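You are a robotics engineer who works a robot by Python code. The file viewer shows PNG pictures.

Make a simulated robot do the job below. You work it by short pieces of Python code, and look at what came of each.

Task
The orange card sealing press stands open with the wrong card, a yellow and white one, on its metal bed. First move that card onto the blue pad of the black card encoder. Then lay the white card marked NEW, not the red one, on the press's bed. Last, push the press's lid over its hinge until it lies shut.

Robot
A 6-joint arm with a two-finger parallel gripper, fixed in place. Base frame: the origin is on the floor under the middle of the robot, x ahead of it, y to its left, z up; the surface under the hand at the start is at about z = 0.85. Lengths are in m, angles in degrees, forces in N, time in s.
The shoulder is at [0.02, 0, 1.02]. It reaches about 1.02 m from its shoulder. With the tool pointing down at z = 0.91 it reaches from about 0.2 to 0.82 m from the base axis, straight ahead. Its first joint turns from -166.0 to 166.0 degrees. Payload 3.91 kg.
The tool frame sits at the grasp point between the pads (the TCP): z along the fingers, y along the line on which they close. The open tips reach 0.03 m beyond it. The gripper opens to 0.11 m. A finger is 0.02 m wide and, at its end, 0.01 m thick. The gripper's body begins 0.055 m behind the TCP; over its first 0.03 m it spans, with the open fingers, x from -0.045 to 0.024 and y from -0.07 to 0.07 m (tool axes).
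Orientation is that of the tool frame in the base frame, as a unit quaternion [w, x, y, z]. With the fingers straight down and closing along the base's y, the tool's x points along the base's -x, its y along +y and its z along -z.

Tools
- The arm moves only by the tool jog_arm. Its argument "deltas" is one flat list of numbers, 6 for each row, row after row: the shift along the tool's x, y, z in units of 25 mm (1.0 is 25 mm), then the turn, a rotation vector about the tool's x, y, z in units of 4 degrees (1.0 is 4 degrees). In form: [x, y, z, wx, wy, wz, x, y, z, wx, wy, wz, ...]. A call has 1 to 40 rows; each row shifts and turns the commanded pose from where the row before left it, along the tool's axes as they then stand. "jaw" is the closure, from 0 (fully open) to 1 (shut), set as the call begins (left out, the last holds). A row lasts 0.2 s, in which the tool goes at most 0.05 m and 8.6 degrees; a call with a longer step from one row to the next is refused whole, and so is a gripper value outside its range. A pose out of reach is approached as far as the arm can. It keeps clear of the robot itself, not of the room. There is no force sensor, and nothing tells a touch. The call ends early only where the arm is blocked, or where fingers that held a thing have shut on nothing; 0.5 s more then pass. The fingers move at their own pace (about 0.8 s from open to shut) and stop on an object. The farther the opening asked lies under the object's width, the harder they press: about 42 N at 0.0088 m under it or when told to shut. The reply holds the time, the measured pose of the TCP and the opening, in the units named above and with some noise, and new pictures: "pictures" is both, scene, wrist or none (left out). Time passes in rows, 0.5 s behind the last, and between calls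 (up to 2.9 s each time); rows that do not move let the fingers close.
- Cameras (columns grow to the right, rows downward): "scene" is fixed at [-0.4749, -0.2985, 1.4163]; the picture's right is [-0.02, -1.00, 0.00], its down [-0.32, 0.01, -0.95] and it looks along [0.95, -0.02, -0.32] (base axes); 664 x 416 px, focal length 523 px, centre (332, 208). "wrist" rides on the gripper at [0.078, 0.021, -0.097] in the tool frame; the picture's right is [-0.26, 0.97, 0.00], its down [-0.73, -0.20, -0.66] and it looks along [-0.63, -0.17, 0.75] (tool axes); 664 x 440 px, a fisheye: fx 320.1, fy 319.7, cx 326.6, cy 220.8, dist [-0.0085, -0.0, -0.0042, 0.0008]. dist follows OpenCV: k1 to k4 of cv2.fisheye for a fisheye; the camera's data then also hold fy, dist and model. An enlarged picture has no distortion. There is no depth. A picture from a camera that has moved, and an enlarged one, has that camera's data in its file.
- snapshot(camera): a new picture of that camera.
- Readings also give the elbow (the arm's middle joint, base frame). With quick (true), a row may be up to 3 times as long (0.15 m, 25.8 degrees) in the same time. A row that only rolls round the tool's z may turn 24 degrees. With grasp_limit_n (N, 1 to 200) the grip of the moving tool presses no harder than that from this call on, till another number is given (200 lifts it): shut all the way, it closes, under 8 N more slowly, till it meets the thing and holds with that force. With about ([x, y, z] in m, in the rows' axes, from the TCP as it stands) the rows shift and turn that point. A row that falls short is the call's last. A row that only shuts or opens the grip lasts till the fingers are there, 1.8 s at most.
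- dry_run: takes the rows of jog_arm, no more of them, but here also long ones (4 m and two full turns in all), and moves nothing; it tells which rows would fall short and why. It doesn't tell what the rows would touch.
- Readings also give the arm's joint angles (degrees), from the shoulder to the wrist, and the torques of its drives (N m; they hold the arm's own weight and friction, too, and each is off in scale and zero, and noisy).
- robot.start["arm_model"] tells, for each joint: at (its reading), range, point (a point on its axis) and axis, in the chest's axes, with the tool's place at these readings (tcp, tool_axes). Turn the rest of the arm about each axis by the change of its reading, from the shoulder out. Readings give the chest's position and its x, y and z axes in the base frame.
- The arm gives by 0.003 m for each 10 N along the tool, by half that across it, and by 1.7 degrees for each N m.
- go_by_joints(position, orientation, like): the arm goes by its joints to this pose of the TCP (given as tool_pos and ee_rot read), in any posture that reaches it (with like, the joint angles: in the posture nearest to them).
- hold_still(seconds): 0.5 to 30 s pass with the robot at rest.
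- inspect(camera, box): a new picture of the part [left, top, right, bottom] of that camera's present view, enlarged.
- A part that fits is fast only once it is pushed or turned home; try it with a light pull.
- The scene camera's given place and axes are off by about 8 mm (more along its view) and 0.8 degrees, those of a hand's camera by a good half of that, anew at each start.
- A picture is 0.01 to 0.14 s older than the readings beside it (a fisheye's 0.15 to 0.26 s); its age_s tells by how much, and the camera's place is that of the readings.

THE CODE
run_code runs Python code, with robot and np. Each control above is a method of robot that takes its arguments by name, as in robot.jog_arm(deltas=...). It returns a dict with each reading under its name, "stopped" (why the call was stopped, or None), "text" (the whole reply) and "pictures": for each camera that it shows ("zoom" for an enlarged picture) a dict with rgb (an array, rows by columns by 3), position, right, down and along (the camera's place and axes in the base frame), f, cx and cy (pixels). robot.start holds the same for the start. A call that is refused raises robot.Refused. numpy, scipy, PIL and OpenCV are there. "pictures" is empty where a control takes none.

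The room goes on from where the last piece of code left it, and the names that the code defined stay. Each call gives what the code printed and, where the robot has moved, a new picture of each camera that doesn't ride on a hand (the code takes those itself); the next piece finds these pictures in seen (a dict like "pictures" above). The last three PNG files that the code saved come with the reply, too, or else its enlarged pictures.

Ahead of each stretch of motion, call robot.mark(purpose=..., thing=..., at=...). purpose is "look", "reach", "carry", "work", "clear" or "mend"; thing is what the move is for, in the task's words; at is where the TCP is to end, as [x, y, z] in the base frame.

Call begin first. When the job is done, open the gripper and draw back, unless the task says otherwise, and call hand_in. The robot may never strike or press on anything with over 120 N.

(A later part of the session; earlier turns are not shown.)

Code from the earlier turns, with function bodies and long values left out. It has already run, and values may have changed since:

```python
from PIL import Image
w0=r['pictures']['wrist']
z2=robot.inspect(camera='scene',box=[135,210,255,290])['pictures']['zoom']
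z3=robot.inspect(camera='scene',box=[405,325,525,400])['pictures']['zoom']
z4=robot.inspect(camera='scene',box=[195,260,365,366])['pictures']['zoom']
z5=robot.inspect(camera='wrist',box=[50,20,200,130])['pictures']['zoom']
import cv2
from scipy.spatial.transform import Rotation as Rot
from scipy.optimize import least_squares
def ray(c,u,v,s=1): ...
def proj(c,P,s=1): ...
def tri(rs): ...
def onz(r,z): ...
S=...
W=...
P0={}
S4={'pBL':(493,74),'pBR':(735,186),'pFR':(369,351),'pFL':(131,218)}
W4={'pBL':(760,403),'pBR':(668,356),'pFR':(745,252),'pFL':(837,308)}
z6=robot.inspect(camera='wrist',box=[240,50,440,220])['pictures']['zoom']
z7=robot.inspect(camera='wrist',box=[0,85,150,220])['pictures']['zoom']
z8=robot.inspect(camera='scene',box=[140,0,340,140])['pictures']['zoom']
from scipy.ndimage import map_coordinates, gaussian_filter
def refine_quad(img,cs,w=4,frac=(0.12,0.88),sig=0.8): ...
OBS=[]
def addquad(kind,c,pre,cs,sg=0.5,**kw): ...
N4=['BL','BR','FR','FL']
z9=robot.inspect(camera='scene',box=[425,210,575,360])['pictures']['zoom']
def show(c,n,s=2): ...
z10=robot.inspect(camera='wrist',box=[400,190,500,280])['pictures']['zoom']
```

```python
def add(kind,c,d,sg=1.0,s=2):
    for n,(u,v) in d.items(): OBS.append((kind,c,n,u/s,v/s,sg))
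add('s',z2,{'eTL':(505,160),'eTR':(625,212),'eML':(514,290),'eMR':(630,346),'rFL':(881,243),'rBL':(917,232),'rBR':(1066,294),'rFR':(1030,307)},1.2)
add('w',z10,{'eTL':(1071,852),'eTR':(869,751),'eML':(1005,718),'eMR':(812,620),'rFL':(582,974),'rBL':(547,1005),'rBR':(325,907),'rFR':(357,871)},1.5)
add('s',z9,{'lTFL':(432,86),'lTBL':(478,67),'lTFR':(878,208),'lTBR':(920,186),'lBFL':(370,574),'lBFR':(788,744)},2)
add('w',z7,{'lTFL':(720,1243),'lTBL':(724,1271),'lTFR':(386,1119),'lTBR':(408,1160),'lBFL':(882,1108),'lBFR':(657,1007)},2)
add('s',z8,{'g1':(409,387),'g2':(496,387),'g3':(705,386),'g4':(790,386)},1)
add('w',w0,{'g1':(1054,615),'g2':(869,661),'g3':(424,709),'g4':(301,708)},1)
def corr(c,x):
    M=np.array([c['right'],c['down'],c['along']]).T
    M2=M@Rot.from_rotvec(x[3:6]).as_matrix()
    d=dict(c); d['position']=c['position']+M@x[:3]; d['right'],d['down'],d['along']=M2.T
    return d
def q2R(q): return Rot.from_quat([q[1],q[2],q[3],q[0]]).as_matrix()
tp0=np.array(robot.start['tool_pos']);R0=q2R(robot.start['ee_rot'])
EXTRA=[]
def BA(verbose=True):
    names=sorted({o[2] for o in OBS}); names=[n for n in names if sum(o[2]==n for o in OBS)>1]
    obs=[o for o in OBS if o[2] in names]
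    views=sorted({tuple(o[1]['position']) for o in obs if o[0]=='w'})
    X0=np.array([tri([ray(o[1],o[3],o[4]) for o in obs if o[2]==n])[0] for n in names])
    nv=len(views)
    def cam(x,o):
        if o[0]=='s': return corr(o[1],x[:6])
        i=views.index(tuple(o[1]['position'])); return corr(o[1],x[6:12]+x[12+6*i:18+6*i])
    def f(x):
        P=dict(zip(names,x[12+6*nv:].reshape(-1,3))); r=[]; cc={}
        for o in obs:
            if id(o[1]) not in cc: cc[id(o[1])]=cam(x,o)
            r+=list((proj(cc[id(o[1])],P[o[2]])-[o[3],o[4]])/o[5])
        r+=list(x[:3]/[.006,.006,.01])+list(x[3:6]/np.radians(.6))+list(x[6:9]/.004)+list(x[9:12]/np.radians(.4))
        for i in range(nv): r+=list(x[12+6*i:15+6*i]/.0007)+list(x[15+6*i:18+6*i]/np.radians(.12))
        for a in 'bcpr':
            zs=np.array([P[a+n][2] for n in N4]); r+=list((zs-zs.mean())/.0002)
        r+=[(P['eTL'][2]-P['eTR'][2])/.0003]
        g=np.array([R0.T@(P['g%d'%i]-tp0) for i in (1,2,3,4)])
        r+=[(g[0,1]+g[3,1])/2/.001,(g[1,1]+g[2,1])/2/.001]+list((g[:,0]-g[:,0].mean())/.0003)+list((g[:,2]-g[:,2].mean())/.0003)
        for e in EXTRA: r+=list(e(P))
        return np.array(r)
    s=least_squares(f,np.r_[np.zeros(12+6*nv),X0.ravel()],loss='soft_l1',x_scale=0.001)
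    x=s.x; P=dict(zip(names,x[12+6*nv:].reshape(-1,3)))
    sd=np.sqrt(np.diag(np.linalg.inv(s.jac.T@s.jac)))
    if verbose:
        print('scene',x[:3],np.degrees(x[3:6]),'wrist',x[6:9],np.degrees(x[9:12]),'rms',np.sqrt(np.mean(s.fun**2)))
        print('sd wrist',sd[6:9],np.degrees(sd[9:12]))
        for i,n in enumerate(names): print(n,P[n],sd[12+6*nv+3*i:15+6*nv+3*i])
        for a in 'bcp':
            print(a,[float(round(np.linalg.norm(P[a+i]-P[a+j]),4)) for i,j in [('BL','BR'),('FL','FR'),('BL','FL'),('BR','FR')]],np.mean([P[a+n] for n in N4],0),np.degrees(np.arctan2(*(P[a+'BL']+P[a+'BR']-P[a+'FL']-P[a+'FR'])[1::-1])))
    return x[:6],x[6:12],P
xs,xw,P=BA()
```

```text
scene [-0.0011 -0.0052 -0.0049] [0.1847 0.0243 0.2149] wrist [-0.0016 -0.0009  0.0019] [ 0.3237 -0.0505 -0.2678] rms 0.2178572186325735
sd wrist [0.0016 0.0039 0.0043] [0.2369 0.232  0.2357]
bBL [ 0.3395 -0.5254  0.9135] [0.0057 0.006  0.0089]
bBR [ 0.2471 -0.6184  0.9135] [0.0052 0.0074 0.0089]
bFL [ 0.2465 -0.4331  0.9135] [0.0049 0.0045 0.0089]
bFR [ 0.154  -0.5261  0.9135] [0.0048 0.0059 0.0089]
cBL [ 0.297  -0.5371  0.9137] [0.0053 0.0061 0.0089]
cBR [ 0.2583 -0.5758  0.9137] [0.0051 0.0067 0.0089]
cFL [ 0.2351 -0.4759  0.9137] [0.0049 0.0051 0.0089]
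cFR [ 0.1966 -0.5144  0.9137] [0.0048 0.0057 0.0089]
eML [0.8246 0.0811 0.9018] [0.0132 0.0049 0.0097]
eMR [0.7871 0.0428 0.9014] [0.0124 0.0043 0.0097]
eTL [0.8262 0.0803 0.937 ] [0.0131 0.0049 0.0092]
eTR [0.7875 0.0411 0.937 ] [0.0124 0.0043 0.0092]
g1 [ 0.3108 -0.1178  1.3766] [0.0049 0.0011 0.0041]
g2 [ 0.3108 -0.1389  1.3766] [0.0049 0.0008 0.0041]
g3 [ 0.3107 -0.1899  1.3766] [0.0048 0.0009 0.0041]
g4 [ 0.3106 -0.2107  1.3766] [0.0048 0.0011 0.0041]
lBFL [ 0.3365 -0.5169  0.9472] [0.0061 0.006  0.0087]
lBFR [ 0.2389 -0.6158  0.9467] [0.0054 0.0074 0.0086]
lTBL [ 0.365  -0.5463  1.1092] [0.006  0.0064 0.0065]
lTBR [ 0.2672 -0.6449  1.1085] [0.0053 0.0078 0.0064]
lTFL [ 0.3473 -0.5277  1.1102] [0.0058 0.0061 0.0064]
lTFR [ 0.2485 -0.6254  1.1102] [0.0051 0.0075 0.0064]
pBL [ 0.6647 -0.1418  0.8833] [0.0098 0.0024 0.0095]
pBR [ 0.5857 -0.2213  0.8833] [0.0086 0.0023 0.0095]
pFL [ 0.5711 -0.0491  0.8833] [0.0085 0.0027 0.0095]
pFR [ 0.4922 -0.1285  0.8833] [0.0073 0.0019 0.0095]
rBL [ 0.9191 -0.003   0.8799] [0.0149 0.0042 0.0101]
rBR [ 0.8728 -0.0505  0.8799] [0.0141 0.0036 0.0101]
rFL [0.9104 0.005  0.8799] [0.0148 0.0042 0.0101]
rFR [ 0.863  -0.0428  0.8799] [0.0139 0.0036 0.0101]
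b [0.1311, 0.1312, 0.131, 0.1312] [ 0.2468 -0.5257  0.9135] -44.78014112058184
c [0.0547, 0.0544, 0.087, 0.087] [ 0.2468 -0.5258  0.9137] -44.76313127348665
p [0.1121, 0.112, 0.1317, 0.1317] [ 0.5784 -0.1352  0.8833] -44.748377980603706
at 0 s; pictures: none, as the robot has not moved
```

```python
from scipy.spatial.transform import Slerp
from math import comb
UP=np.array([0,0,1.])
def frame(az):
    a=np.radians(az); return np.array([np.cos(a),np.sin(a),0]),np.array([-np.sin(a),np.cos(a),0])
F,L=frame(-44.8)
def Rdown(az,tilt=0,roll=0):
    # tool z down, leaned by tilt towards azimuth az; then rolled about its own z
    f,l=frame(az); t=np.radians(tilt); z=-UP*np.cos(t)+f*np.sin(t); y=l; x=np.cross(y,z)
    return np.array([x,y,z]).T@Rot.from_euler('z',roll,degrees=True).as_matrix()
def bez(pts,s):
    n=len(pts)-1; return sum(comb(n,i)*s**i*(1-s)**(n-i)*np.array(p) for i,p in enumerate(pts))
def sm(s,a=0,b=1):
    t=np.clip((s-a)/(b-a),0,1); return t*t*(3-2*t)
def slerp(Ra,Rb,t): return Ra@Rot.from_rotvec(Rot.from_matrix(Ra.T@Rb).as_rotvec()*t).as_matrix()
CMD={'p':np.array([0.3297,-0.165,1.314]),'R':Rdown(0)}
def timed(fn,v=0.045,w=8.0,ramp=(2,3)):
    ss=np.linspace(0,1,601); ps=[fn(s) for s in ss]
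    c=[0]
    for (p0,R_0),(p1,R_1) in zip(ps,ps[1:]):
        c.append(c[-1]+max(np.linalg.norm(p1-p0)/v,np.degrees(Rot.from_matrix(R_0.T@R_1).magnitude())/w,1e-9))
    c=np.array(c); n=1
    while True:
        k=np.arange(n); sp=np.minimum(1,np.minimum((k+1)/(ramp[0]+1),(n-k)/(ramp[1]+1)))
        if sp.sum()>=c[-1]: break
        n+=1
    u=np.cumsum(sp)/sp.sum()*c[-1]
    return [fn(float(np.interp(x,c,ss))) for x in u]
def rows(poses,start=None):
    p,R=start if start is not None else (CMD['p'],CMD['R']); out=[]
    for p1,R1 in poses:
        out+=list(R.T@(p1-p)/0.025)+list(np.degrees(Rot.from_matrix(R.T@R1).as_rotvec())/4); p,R=p1,R1
    return [float(round(x,5)) for x in out]
LOG=[]
def run(poses,**kw):
    r=robot.jog_arm(deltas=rows(poses),**kw)
    CMD['p'],CMD['R']=poses[-1][0].copy(),poses[-1][1].copy()
    LOG.append((CMD['p'].copy(),CMD['R'].copy(),r))
    print('n',len(poses),'t',r['time'],'stopped',r['stopped'],'pos',r['tool_pos'],'err mm',((np.array(r['tool_pos'])-CMD['p'])*1000).round(1),'rot err',np.degrees(Rot.from_matrix(CMD['R'].T@q2R(r['ee_rot'])).as_rotvec()).round(2),'w',r['width'])
    print('  q',r['joint angles'],'tau',r['joint torques'])
    return r
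def line(p1,R1=None,**kw):
    p0,R_0=CMD['p'].copy(),CMD['R'].copy(); R1=R_0 if R1 is None else R1
    return timed(lambda s:(p0+(np.array(p1)-p0)*s,slerp(R_0,R1,s)),**kw)
AM=robot.start['arm_model']; CH=np.array([0,0,1.02])
def fk(q,pts=False):
    T=np.eye(4); J=[];A=[]
    for i in range(7):
        a=np.array(AM['axis'][i]); p=np.array(AM['point'][i])
        J.append((T@np.r_[p,1])[:3]+CH); A.append(T[:3,:3]@a)
        if np.linalg.norm(a)<.5: continue
        R=Rot.from_rotvec(a/np.linalg.norm(a)*np.radians(q[i]-AM['at'][i])).as_matrix(); M=np.eye(4);M[:3,:3]=R;M[:3,3]=p-R@p; T=T@M
    o=((T@np.r_[AM['tcp'],1])[:3]+CH,T[:3,:3]@np.array(AM['tool_axes']).T)
    return o+(np.array(J),np.array(A)) if pts else o
def ik(p,R,q0):
    idx=[0,1,3,4,5,6]
    def f(x):
        q=np.zeros(7);q[idx]=x;pp,RR=fk(q); return np.r_[(pp-p)*5,Rot.from_matrix(R.T@RR).as_rotvec()]
    s=least_squares(f,np.array(q0)[idx]); q=np.zeros(7);q[idx]=s.x; return q,np.abs(s.fun).max()
def ikpath(poses,q0,step=3):
    q=np.array(q0)
    for i,(p,R) in enumerate(poses):
        q,e=ik(p,R,q)
        if i%step==0 or i==len(poses)-1: print(i,p,q.round(0),round(e,4))
    return q
bed=np.array([0.2465,-0.523,0.919])
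hov=bed-0.010*F+UP*(0.03+0.04); Rg=Rdown(-44.8)
pa,Ra=CMD['p'].copy(),CMD['R'].copy()
path1=timed(lambda s:(bez([pa,hov+UP*0.13-0.03*F,hov],s),slerp(Ra,Rg,sm(s,0,.7))))
print(robot.dry_run(deltas=rows(path1))['text']); q=ikpath(path1,robot.start['joint angles'])
# later poses
c2=corr(z2,xs)
nTL=onz(ray(c2,210,247,2),P['eTL'][2]);nTR=onz(ray(c2,327,302,2),P['eTL'][2]);print(nTL,nTR,np.linalg.norm(nTL-nTR))
g=(nTL+nTR)/2-UP*0.02
for t in (35,45,55,60):
    R=Rdown(-44.8,t); print(t,ik(g-R[:,2]*0.025,R,[0,30,0,80,0,60,0]))
    R=Rdown(-44.8,90-t,180); print('  bed',ik(bed-0.023*F-R[:,2]*0.025,R,[60,30,0,80,0,60,150]))
    R=Rdown(-134.8,90-t,180); print('  bed from left',ik(bed+0.023*L-R[:,2]*0.025,R,[60,30,0,80,0,60,-90]))
    R=Rdown(45.2,90-t,180); print('  bed from right',ik(bed-0.023*L-R[:,2]*0.025,R,[60,30,0,80,0,60,90]))
cs=corr(robot.start['pictures']['scene'],xs)
for uv in [(252,211),(664,353),(77,263),(277,415)]:
    w=onz(ray(cs,*uv),0.845); print(uv,w,(w-bed)@F,(w-bed)@L)
```

```text
every row is in reach
0 [ 0.3257 -0.177   1.3069] [ 30.  -2.   0.  77.   0. 105. -30.] 0.0
3 [ 0.2945 -0.2716  1.2474] [ 45.   2.   0.  82.   0.  96. -38.] 0.0
6 [ 0.2633 -0.374   1.1728] [ 57.  11.   0.  84.   0.  86. -31.] 0.0
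9 [ 0.2402 -0.4665  1.0841] [ 65.  23.   0.  82.   0.  75. -20.] 0.0
12 [ 0.2379 -0.5138  0.9995] [ 67.  33.   0.  80.   0.  67. -22.] 0.0
13 [ 0.2394 -0.516   0.989 ] [ 67.  34.   0.  81.   0.  66. -22.] 0.0
[0.7672 0.1369 0.937 ] [0.7304 0.0981 0.937 ] 0.053482317563289236
35 (array([-18.3267,  52.9052,   0.    ,  61.3866, -38.6303,  55.0215,  82.8748]), np.float64(1.3160281198132395e-08))
  bed (array([ 78.451 ,  29.8345,   0.    , 116.1569, -61.7065, -31.0335, 216.9692]), np.float64(3.3222477984529447e-09))
  bed from left (array([ 44.8157,  42.5252,   0.    ,  91.3611, -63.2205,  66.5614, -51.7775]), np.float64(1.5309522910470746e-12))
  bed from right (array([ 83.4288,  57.9908,   0.    ,  60.5141,  40.5516, 100.118 ,  44.2149]), np.float64(4.486550020388336e-12))
45 (array([-20.7209,  53.1434,   0.    ,  65.2035, -53.0877,  53.5883,  95.5452]), np.float64(2.2243967873272886e-08))
  bed (array([ 76.4047,  27.5705,   0.    , 112.1646,  90.4021,  21.7501,  66.0601]), np.float64(1.5356017492546045e-13))
  bed from left (array([ 47.6032,  39.5185,   0.    ,  90.7591, -53.7783,  61.0858, -60.5282]), np.float64(1.2656748668319937e-07))
  bed from right (array([81.6861, 53.6967,  0.    , 63.8051, 34.4981, 92.864 , 45.2617]), np.float64(1.2621595435469146e-09))
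55 (array([-22.8035,  54.4173,   0.    ,  68.0219, -67.2979,  55.1756, 108.086 ]), np.float64(4.426376069237879e-08))
  bed (array([ 74.2655,  27.0244,   0.    , 107.1915,  49.7639,  21.6961, 107.4934]), np.float64(5.618453467054596e-13))
  bed from left (array([ 50.9069,  37.3428,   0.    ,  89.668 , -42.72  ,  57.1938, -70.8593]), np.float64(1.3487316818938666e-09))
  bed from right (array([79.4999, 49.6201,  0.    , 67.2674, 28.24  , 85.4576, 47.3553]), np.float64(1.2373226020556788e-11))
60 (array([-23.6942,  55.419 ,   0.    ,  69.0447, -73.8869,  56.9963, 113.8304]), np.float64(8.851169797097214e-11))
  bed (array([ 73.1957,  27.3424,   0.    , 104.4111,  33.9648,  25.2001, 123.5541]), np.float64(4.647102147536941e-11))
  bed from left (array([ 52.7112,  36.5954,   0.    ,  88.9499, -36.6798,  55.9839, -76.4933]), np.float64(1.4418410909655677e-10))
  bed from right (array([78.2434, 47.7049,  0.    , 69.0316, 24.942 , 81.7504, 48.8508]), np.float64(1.0132424548472607e-12))
(252, 211) [ 1.2049 -0.0589  0.845 ] 0.35306872361721986 1.00465356921165
(664, 353) [ 0.3556 -0.9397  0.845 ] 0.37104363047842404 -0.21877548327450957
(77, 263) [0.7965 0.3514 0.845 ] -0.22589015117615235 1.0079863846701471
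(277, 415) [ 0.2053 -0.2222  0.845 ] -0.24119965504296004 0.1843878528072532
at 0 s; pictures: scene
```

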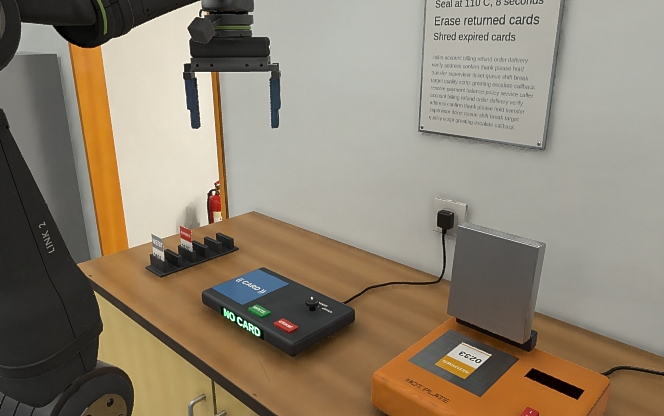

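```python
robot.mark(purpose='reach',thing='yellow and white card',at=(bed-0.010*F+UP*0.03).tolist())
r=run(path1,jaw=0.33)
w1=robot.snapshot(camera='wrist')['pictures']['wrist'];show(w1,'w1.png')
s1=robot.inspect(camera='scene',box=[370,200,590,400])['pictures']['zoom'];show(s1,'s1.png')
print(w1['position'],CMD['p']+CMD['R']@[.078,.021,-.097],fk(r['joint angles']),r['chest position'])
print([proj(corr(w1,xw),P[a+n],2).round() for a in 'bc' for n in N4])
```

```text
n 14 t 3.3 stopped None pos [0.2406, -0.5151, 0.988] err mm [ 1.2  0.9 -1. ] rot err [-0.15 -0.06 -0.24] w 0.074
  q [66.9, 33.7, 0.0, 80.7, 0.3, 65.5, -22.5] tau [-0.96, -22.75, -0.57, -9.37, -0.02, -0.16, -0.06]
[ 0.1999 -0.444   1.0847] [ 0.1989 -0.4461  1.086 ] (array([ 0.2407, -0.515 ,  0.9886]), array([[-0.7129,  0.7012,  0.005 ],
       [ 0.7012,  0.713 ,  0.0002],
       [-0.0034,  0.0036, -1.    ]])) [0.0, -0.001, 1.0198]
[array([875., 431.]), array([529., 498.]), array([370., 178.]), array([836.,  52.]), array([764., 405.]), array([607., 436.]), array([517., 204.]), array([710., 155.])]
at 3 s; pictures: scene, w1.png, s1.png
```

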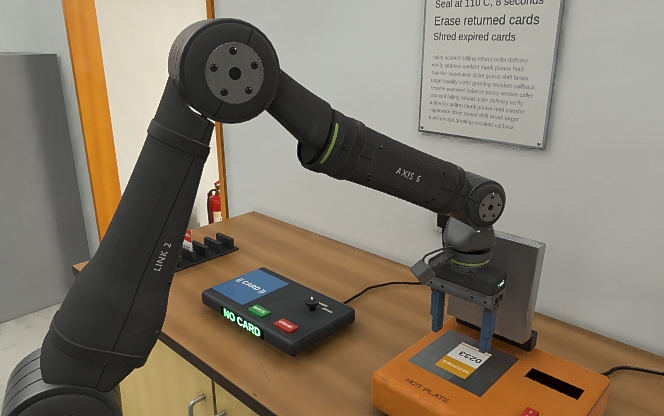

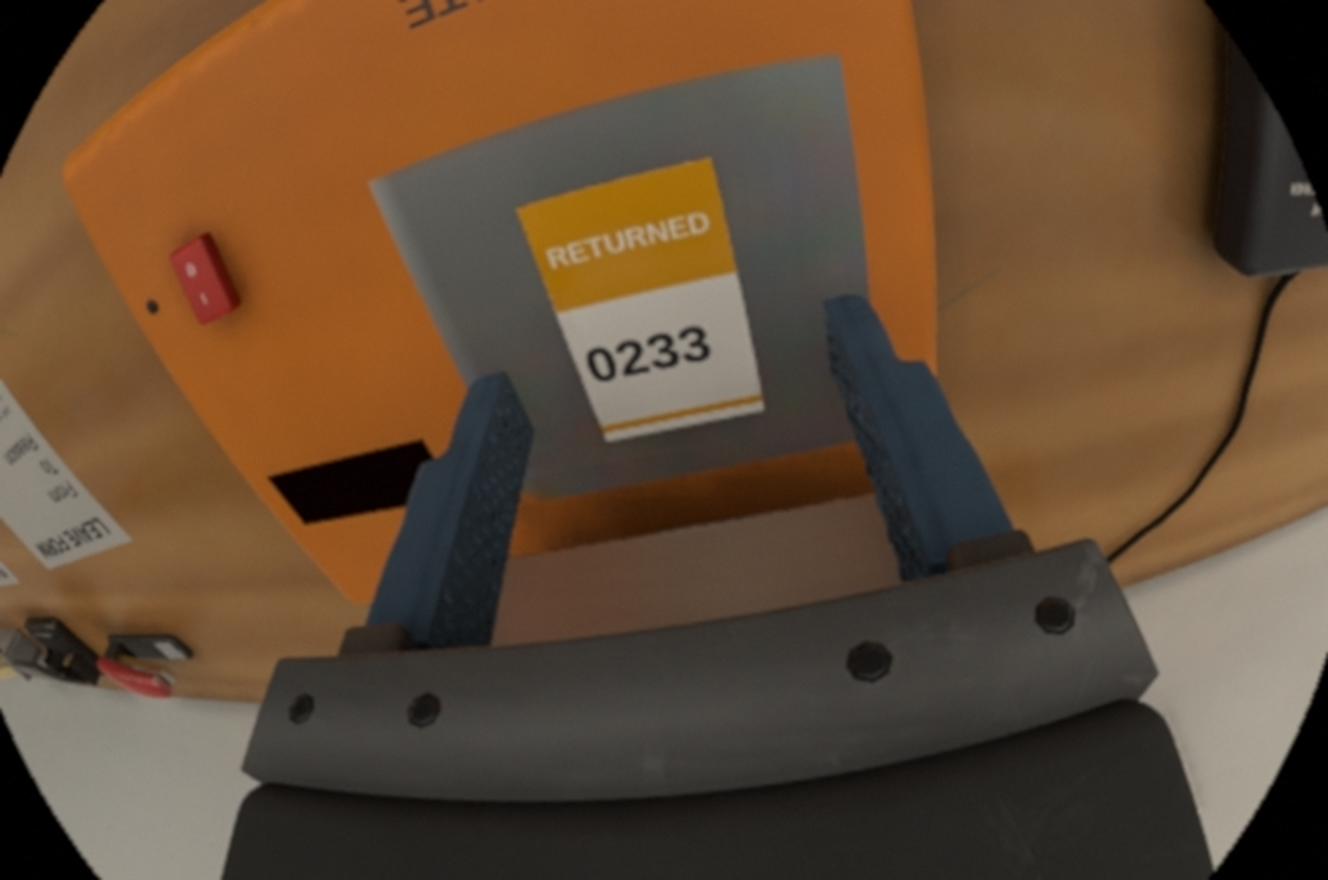

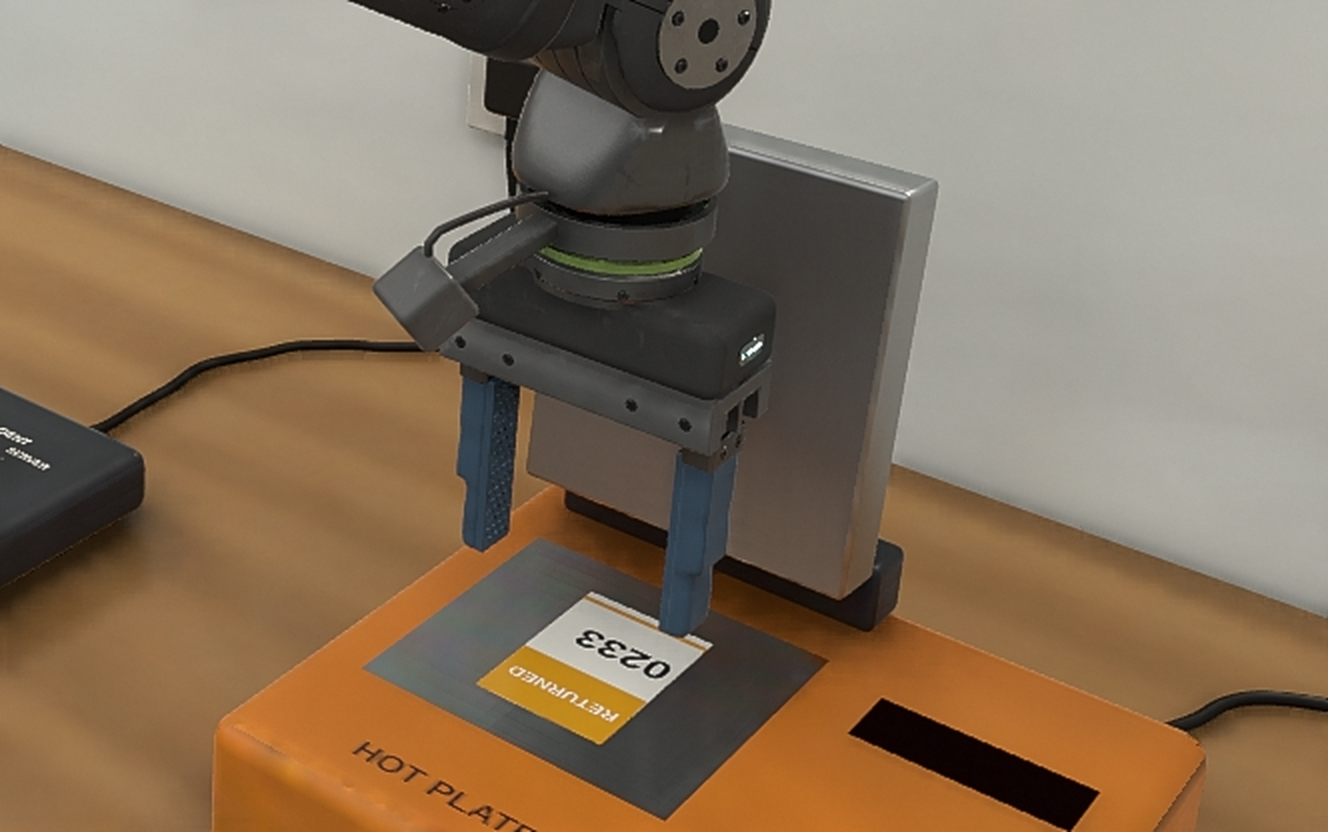

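```python
z11=robot.inspect(camera='wrist',box=[170,10,470,280])['pictures']['zoom'];show(z11,'z11.png')
cz=corr(z11,xw)
q=addquad('w',z11,'c',np.array([proj(cz,P['c'+n])+[0,3] for n in N4]),1.0,w=6)
add('w',w1,{'bFR':(368,182),'bFL':(839,55)},0.7)
s2=robot.inspect(camera='scene',box=[415,270,525,360])['pictures']['zoom'];show(s2,'s2.png')
xs,xw,P=BA()
```

```text
c [[1.6, 2.1], [-0.4, 1.4], [-0.6, 1.5], [1.3, 0.6]]
scene [-0.0011 -0.0058 -0.0026] [ 0.1972 -0.0235  0.1601] wrist [-0.0024 -0.0026  0.0006] [ 0.3217 -0.0303 -0.347 ] rms 0.22394493064267895
sd wrist [0.0013 0.0034 0.0034] [0.2058 0.2025 0.1925]
bBL [ 0.3372 -0.5236  0.9167] [0.0027 0.0023 0.0043]
bBR [ 0.2455 -0.6161  0.9167] [0.0025 0.0026 0.0043]
bFL [ 0.2447 -0.4319  0.9167] [0.0023 0.0018 0.0043]
bFR [ 0.1528 -0.5244  0.9167] [0.0021 0.0021 0.0043]
cBL [ 0.2951 -0.5352  0.9169] [0.0025 0.0023 0.0043]
cBR [ 0.2565 -0.5736  0.9169] [0.0024 0.0024 0.0043]
cFL [ 0.2334 -0.4744  0.9169] [0.0023 0.002  0.0043]
cFR [ 0.1952 -0.5128  0.9169] [0.0022 0.0021 0.0043]
eML [0.8186 0.0797 0.9049] [0.0063 0.0026 0.0053]
eMR [0.7813 0.0416 0.9045] [0.0059 0.0024 0.0052]
eTL [0.8201 0.079  0.9399] [0.0061 0.0025 0.0051]
eTR [0.7818 0.04   0.9399] [0.0059 0.0024 0.0051]
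g1 [ 0.3082 -0.1182  1.3768] [0.0029 0.0008 0.0042]
g2 [ 0.3082 -0.1391  1.3768] [0.0029 0.0007 0.0042]
g3 [ 0.3081 -0.1898  1.3768] [0.0029 0.0007 0.0042]
g4 [ 0.3081 -0.2105  1.3768] [0.0029 0.0008 0.0042]
lBFL [ 0.3342 -0.5151  0.9502] [0.0037 0.0027 0.0047]
lBFR [ 0.2373 -0.6134  0.9498] [0.003  0.0028 0.0045]
lTBL [ 0.3626 -0.5441  1.1112] [0.0036 0.0026 0.0044]
lTBR [ 0.2655 -0.6422  1.1106] [0.003  0.0028 0.0043]
lTFL [ 0.345  -0.5257  1.1122] [0.0035 0.0025 0.0044]
lTFR [ 0.2469 -0.623   1.1123] [0.0028 0.0026 0.0043]
pBL [ 0.66   -0.142   0.8866] [0.0043 0.0021 0.0046]
pBR [ 0.5816 -0.221   0.8866] [0.0039 0.002  0.0046]
pFL [ 0.5668 -0.05    0.8866] [0.0039 0.0018 0.0046]
pFR [ 0.4885 -0.129   0.8866] [0.0035 0.0016 0.0046]
rBL [ 0.9125 -0.0037  0.8832] [0.0069 0.0028 0.0054]
rBR [ 0.8666 -0.051   0.8832] [0.0065 0.0027 0.0054]
rFL [0.9038 0.0042 0.8832] [0.0068 0.0028 0.0054]
rFR [ 0.8569 -0.0434  0.8832] [0.0065 0.0026 0.0054]
b [0.1303, 0.1304, 0.1302, 0.1305] [ 0.2451 -0.524   0.9167] -44.70897748282923
c [0.0545, 0.0541, 0.0867, 0.0863] [ 0.245  -0.524   0.9169] -44.69665419570062
p [0.1114, 0.1113, 0.131, 0.1309] [ 0.5742 -0.1355  0.8866] -44.66135844857319
at 3 s; pictures: z11.png, s2.png
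```

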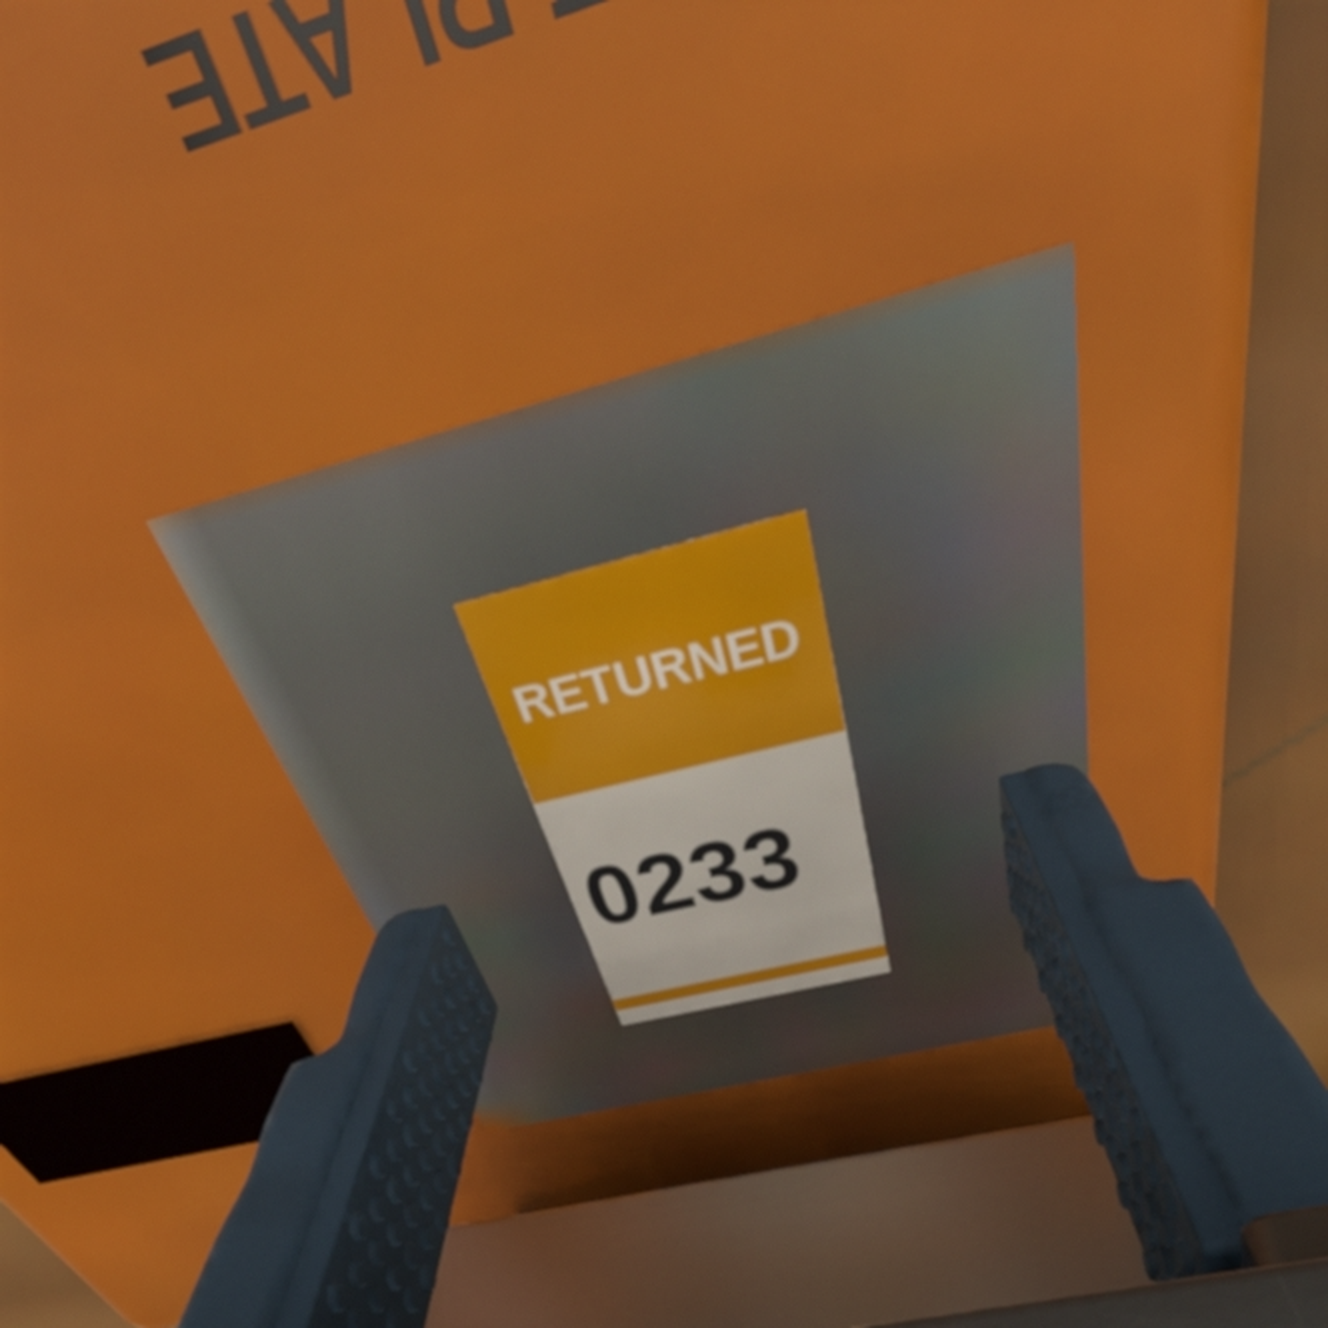

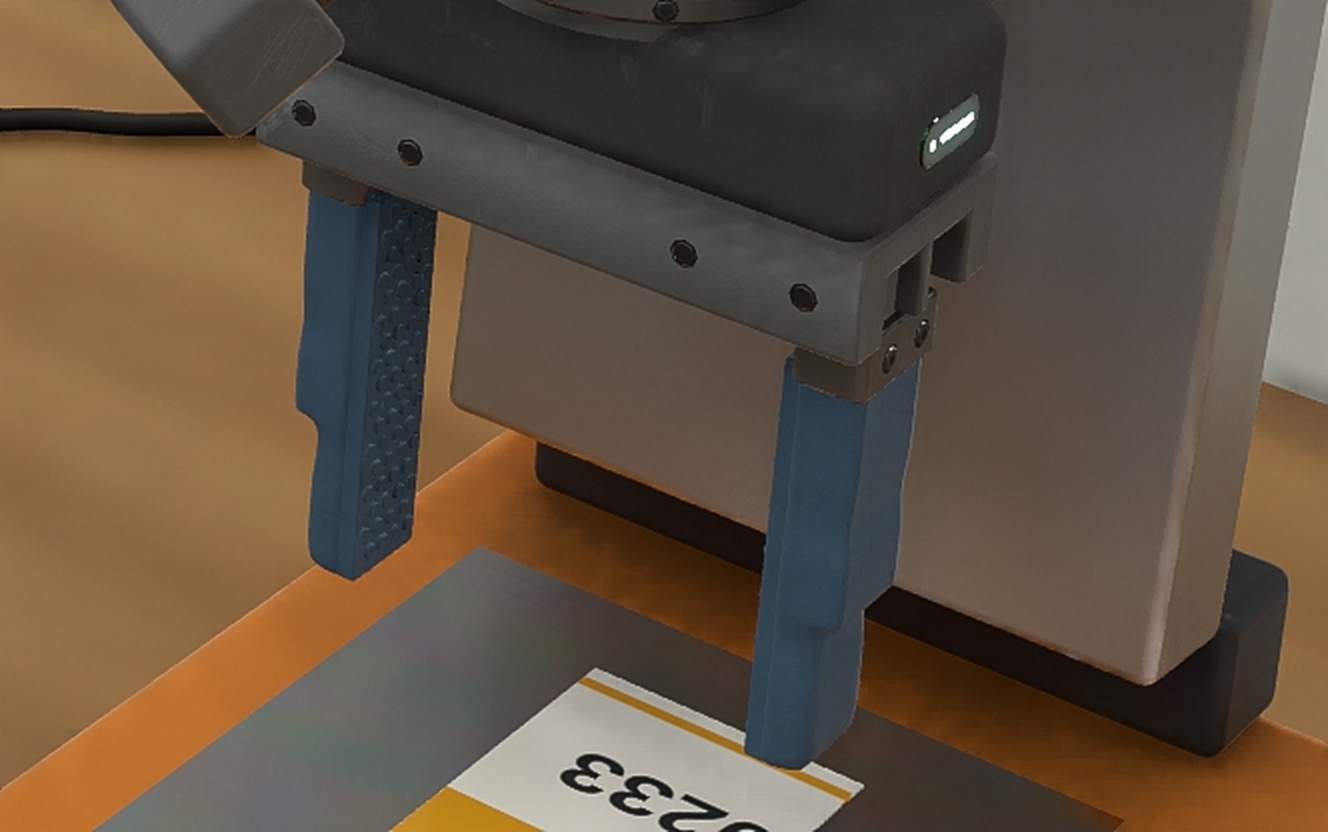

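```python
tp1=np.array(r['tool_pos']);R1_=q2R(r['ee_rot'])
add('s',s2,{'h1':(303,112),'h2':(409,152),'h3':(683,253),'h4':(803,297),'tL':(354,580),'tR':(745,754)},1.2)
add('w',w1,{'h1':(1054,615),'h2':(869,661),'h3':(424,709),'h4':(301,708)},1)
add('w',z11,{'tL':(1000,778),'tR':(445,905),'bFR':(146,521),'bFL':(1074,241)},1.2)
def ex1(P):
    o=[]
    for i in (1,2,3,4): o+=list((R0.T@(P['g%d'%i]-tp0)-R1_.T@(P['h%d'%i]-tp1))/.0015)
    a=R1_.T@(P['tL']-tp1);b=R1_.T@(P['tR']-tp1)
    o+=list(((a+b)/2-[.01,0,.03])/[.002,.001,.002])
    o+=[(np.linalg.norm(P['bFL']-P['bFR'])-.13)/.0005]
    return o
EXTRA.append(ex1)
xs,xw,P=BA()
print(R1_.T@(P['tL']-tp1),R1_.T@(P['tR']-tp1))
cc=np.mean([P['c'+n] for n in N4],0); tm=(P['tL']+P['tR'])/2
print('tip front corners rel card',(tm-cc)@F,(tm-cc)@L,(tm-cc)[2], 'tcp rel',(tp1-cc)@F,(tp1-cc)@L)
c=corr(z11,xw); print('back corner',R1_.T@(onz(ray(c,497,1005,2),P['tR'][2])-tp1))
```

```text
scene [-0.0032 -0.0084 -0.0047] [0.0859 0.1063 0.2221] wrist [-0.0038 -0.0035 -0.0016] [ 0.2668 -0.103  -0.2159] rms 0.32958978543202544
sd wrist [0.0012 0.0018 0.0018] [0.1756 0.1859 0.1826]
bBL [ 0.3338 -0.5231  0.9188] [0.0016 0.0014 0.002 ]
bBR [ 0.2421 -0.6154  0.9188] [0.0015 0.0015 0.002 ]
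bFL [ 0.2415 -0.4314  0.9188] [0.0013 0.0012 0.002 ]
bFR [ 0.1498 -0.5234  0.9187] [0.0012 0.0013 0.002 ]
cBL [ 0.2915 -0.5346  0.919 ] [0.0014 0.0014 0.002 ]
cBR [ 0.253  -0.5728  0.919 ] [0.0014 0.0014 0.002 ]
cFL [ 0.2302 -0.4738  0.919 ] [0.0013 0.0012 0.002 ]
cFR [ 0.1922 -0.512   0.919 ] [0.0013 0.0013 0.002 ]
eML [0.8181 0.0791 0.9054] [0.0053 0.0024 0.0035]
eMR [0.7805 0.0409 0.9052] [0.0047 0.0023 0.0033]
eTL [0.8196 0.0783 0.9404] [0.005  0.0024 0.0032]
eTR [0.7811 0.0393 0.9405] [0.0047 0.0022 0.0032]
g1 [ 0.3055 -0.1186  1.3786] [0.0016 0.0007 0.0021]
g2 [ 0.3055 -0.1393  1.3786] [0.0016 0.0007 0.0021]
g3 [ 0.3053 -0.1898  1.3785] [0.0016 0.0007 0.0021]
g4 [ 0.3053 -0.2105  1.3785] [0.0016 0.0007 0.0021]
h1 [ 0.2556 -0.4651  1.0526] [0.0018 0.0012 0.0021]
h2 [ 0.2411 -0.48    1.0525] [0.0015 0.0012 0.002 ]
h3 [ 0.2055 -0.5159  1.0522] [0.0013 0.0012 0.002 ]
h4 [ 0.1909 -0.5308  1.0521] [0.0013 0.0012 0.002 ]
lBFL [ 0.3308 -0.5146  0.9522] [0.003  0.002  0.0028]
lBFR [ 0.2339 -0.6127  0.9518] [0.0023 0.002  0.0025]
lTBL [ 0.359  -0.5436  1.1131] [0.0027 0.002  0.0024]
lTBR [ 0.262  -0.6414  1.1125] [0.0022 0.0019 0.0023]
lTFL [ 0.3415 -0.5251  1.1141] [0.0027 0.0019 0.0024]
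lTFR [ 0.2434 -0.6221  1.1143] [0.002  0.0018 0.0022]
pBL [ 0.6575 -0.1427  0.8881] [0.003  0.0019 0.0024]
pBR [ 0.579  -0.2215  0.8881] [0.0026 0.0017 0.0024]
pFL [ 0.5647 -0.0505  0.8881] [0.0027 0.0016 0.0024]
pFR [ 0.4862 -0.1293  0.8881] [0.0024 0.0014 0.0024]
rBL [ 0.9124 -0.0047  0.8833] [0.0057 0.0026 0.0035]
rBR [ 0.8663 -0.0519  0.8833] [0.0054 0.0025 0.0035]
rFL [0.9037 0.0033 0.8833] [0.0057 0.0026 0.0035]
rFR [ 0.8565 -0.0443  0.8833] [0.0053 0.0024 0.0035]
tL [ 0.2612 -0.4808  0.9576] [0.0014 0.0012 0.002 ]
tR [ 0.2074 -0.535   0.9575] [0.0013 0.0013 0.0019]
b [0.1301, 0.1299, 0.1301, 0.1302] [ 0.2418 -0.5233  0.9188] -44.86145783995814
c [0.0543, 0.0539, 0.0863, 0.086] [ 0.2417 -0.5233  0.919 ] -44.88965751611868
p [0.1113, 0.1112, 0.1308, 0.1308] [ 0.5719 -0.136   0.8881] -44.8356623680869
[0.0094 0.0389 0.0305] [ 0.0097 -0.0375  0.0304]
tip front corners rel card -0.016091128409867 0.005749618840423897 0.03856037911329213 tcp rel -0.006552730810432153 0.0050376578262440715
back corner [-0.0099 -0.0367  0.0304]
at 3 s; pictures: none, as the robot has not moved
```

```python
bed=np.mean([P['b'+n] for n in N4],0)
pa=CMD['p'].copy(); tgt=pa-0.005*L; tgt[2]=0.9485
path=timed(lambda s:(bez([pa,tgt+UP*0.02,tgt],s),Rg),v=0.015,ramp=(1,4))
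r=run(path)
w2=robot.inspect(camera='wrist',box=[200,90,470,270])['pictures']['zoom'];show(w2,'w2.png')
s3=robot.inspect(camera='scene',box=[410,310,520,390])['pictures']['zoom'];show(s3,'s3.png')
```

```text
n 6 t 4.8 stopped None pos [0.2377, -0.5208, 0.9495] err mm [ 1.8 -1.3  1. ] rot err [-0.09 -0.21 -0.24] w 0.0742
  q [67.4, 36.7, 0.0, 82.2, 0.2, 61.0, -22.9] tau [-0.58, -20.79, -0.49, -7.56, -0.13, -0.39, -0.08]
at 5 s; pictures: scene, w2.png, s3.png
```

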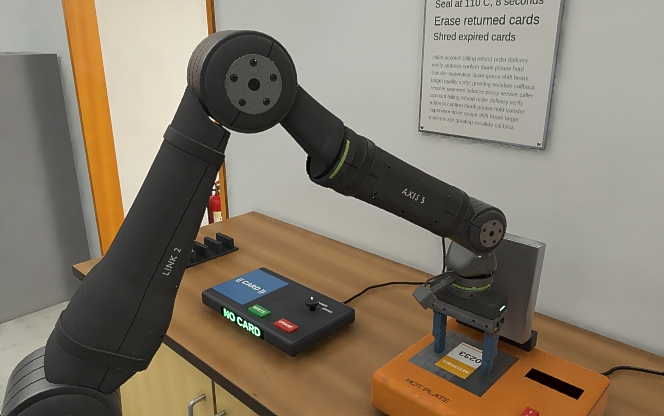

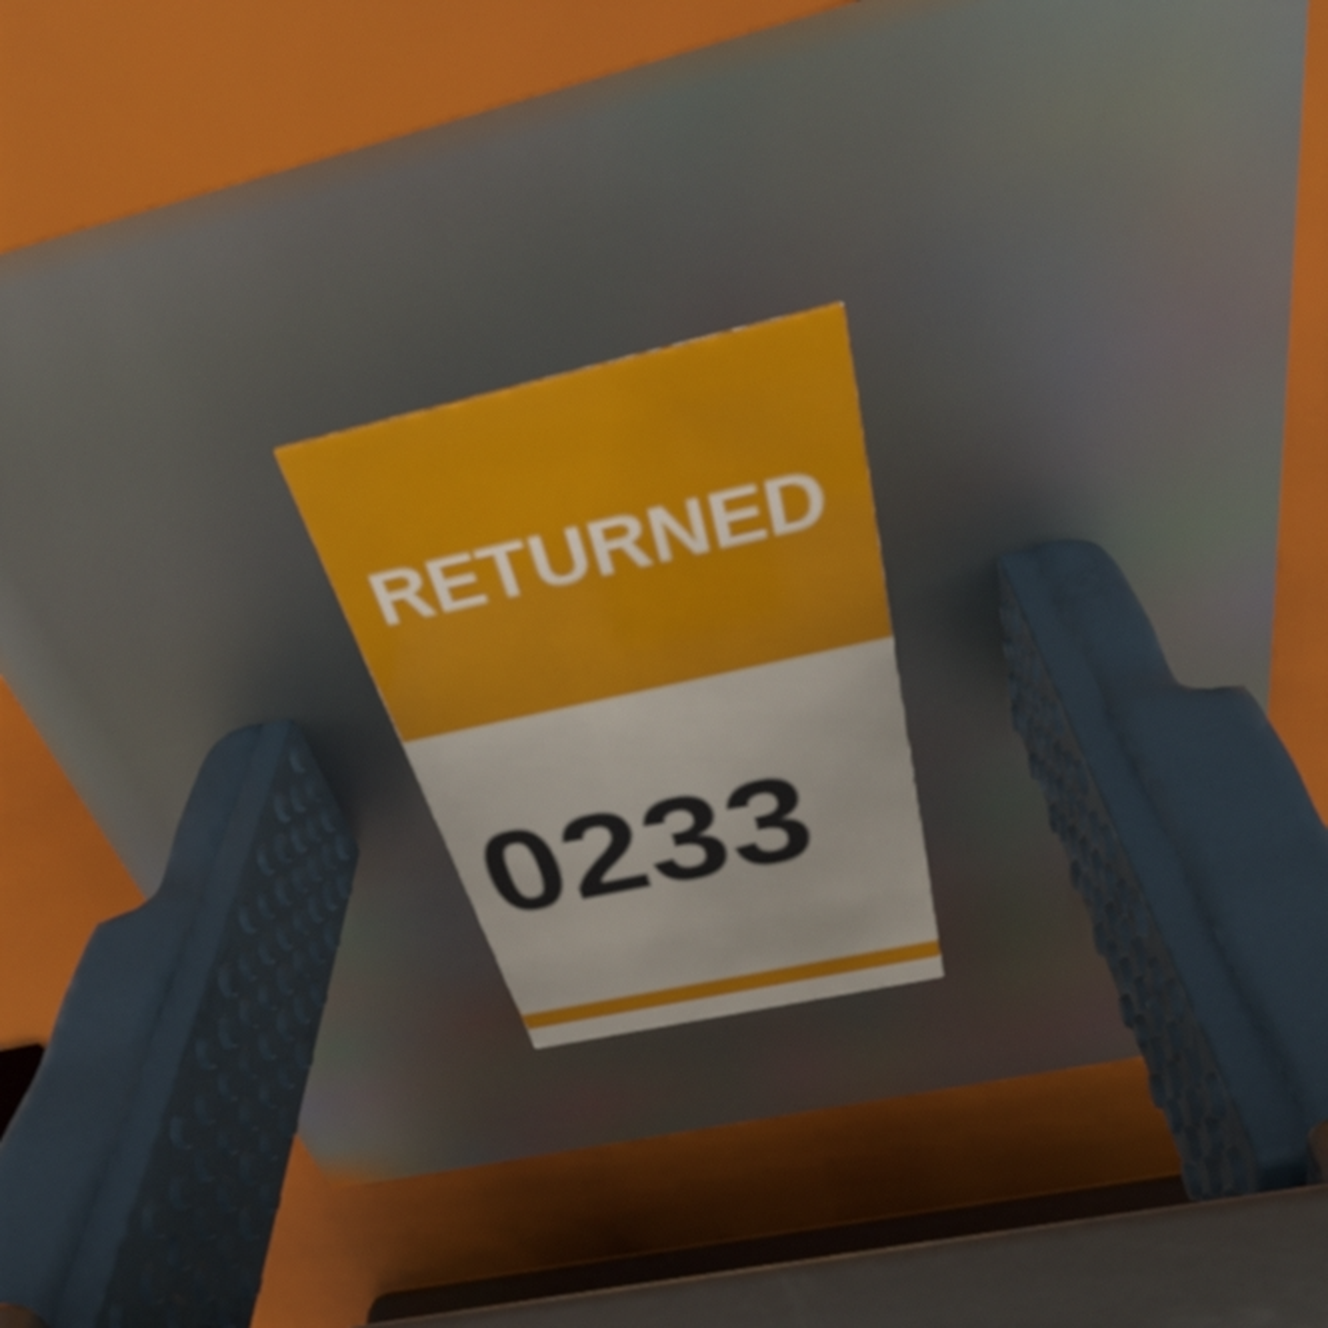

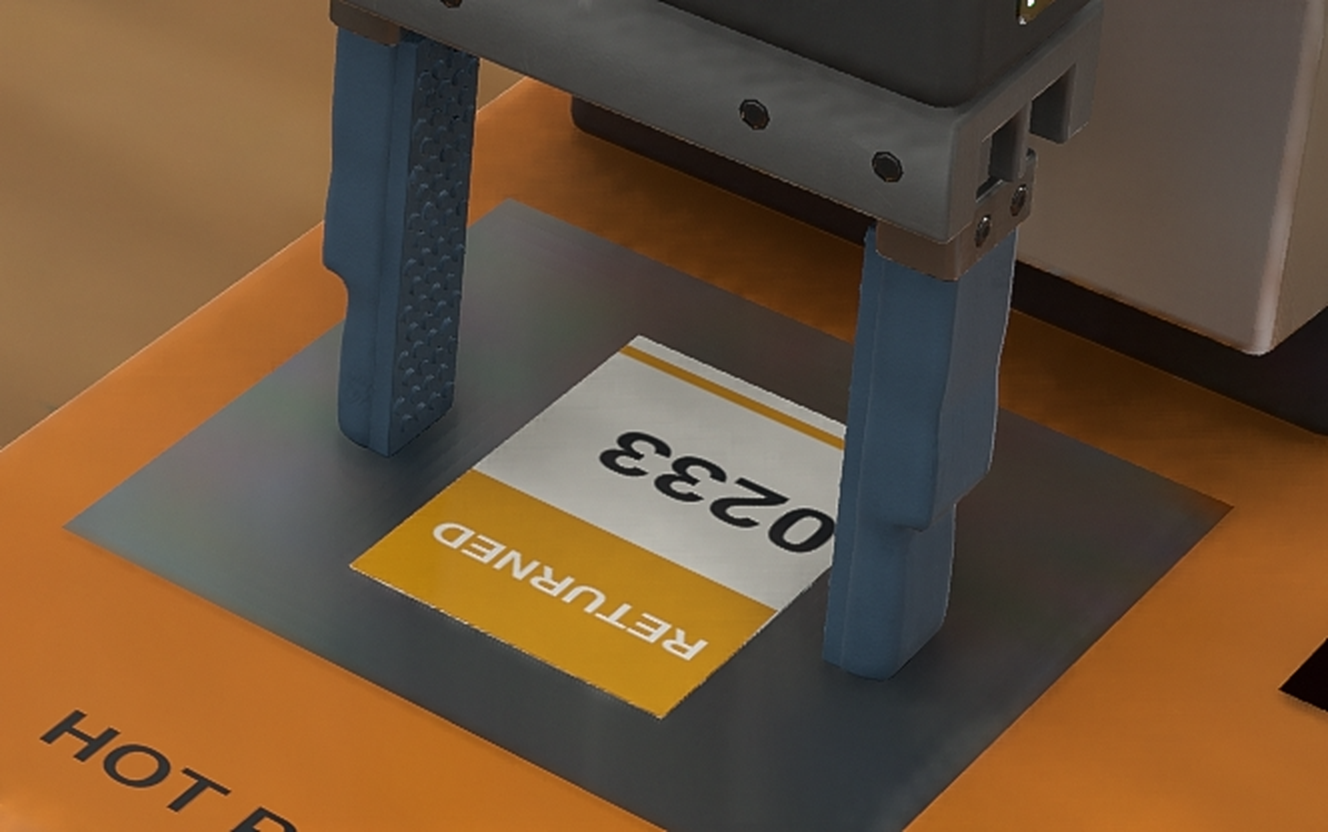

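```python
addquad('w',w2,'c',np.array([(944,976),(535,1049),(274,449),(843,301)])/2,1.0)
add('w',w2,{'uL':(998,556),'uR':(293,718)},1.5); add('s',s3,{'uL':(387,457),'uR':(823,659)},1.2)
xs,xw,P=BA(False)
for n in ['uL','uR','cFL','cFR','cBL','cBR','bFL','bFR']: print(n,P[n])
print(fk(r['joint angles']))
```

```text
c [[0.0, 0.5], [0.3, 0.2], [-0.9, 0.0], [0.2, -0.1]]
uL [ 0.2576 -0.4857  0.9195]
uR [ 0.2048 -0.5397  0.9193]
cFL [ 0.2297 -0.4738  0.9193]
cFR [ 0.1916 -0.512   0.9192]
cBL [ 0.2909 -0.5346  0.9192]
cBR [ 0.2526 -0.5729  0.9193]
bFL [ 0.241  -0.4315  0.919 ]
bFR [ 0.1494 -0.5234  0.9189]
(array([ 0.2369, -0.5195,  0.9502]), array([[-0.7121,  0.7021,  0.0034],
       [ 0.7021,  0.7121, -0.0005],
       [-0.0028,  0.002 , -1.    ]]))
at 5 s; pictures: none, as the robot has not moved
```

```python
p=CMD['p']-UP*0.0005
r=run([(p,Rg)]*5,jaw=1.0,grasp_limit_n=20)
w3=robot.inspect(camera='wrist',box=[200,90,470,270])['pictures']['zoom'];show(w3,'w3.png')
s4=robot.inspect(camera='scene',box=[410,310,520,390])['pictures']['zoom'];show(s4,'s4.png')
```

```text
n 5 t 7.2 stopped None pos [0.239, -0.5192, 0.9491] err mm [3.1 0.3 1.1] rot err [ 0.11 -0.04 -0.03] w 0.0531
  q [67.4, 36.7, 0.0, 82.2, 0.0, 61.1, -22.7] tau [-1.08, -20.43, -0.38, -7.09, 0.0, -0.2, -0.02]
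at 7 s; pictures: scene, w3.png, s4.png
```

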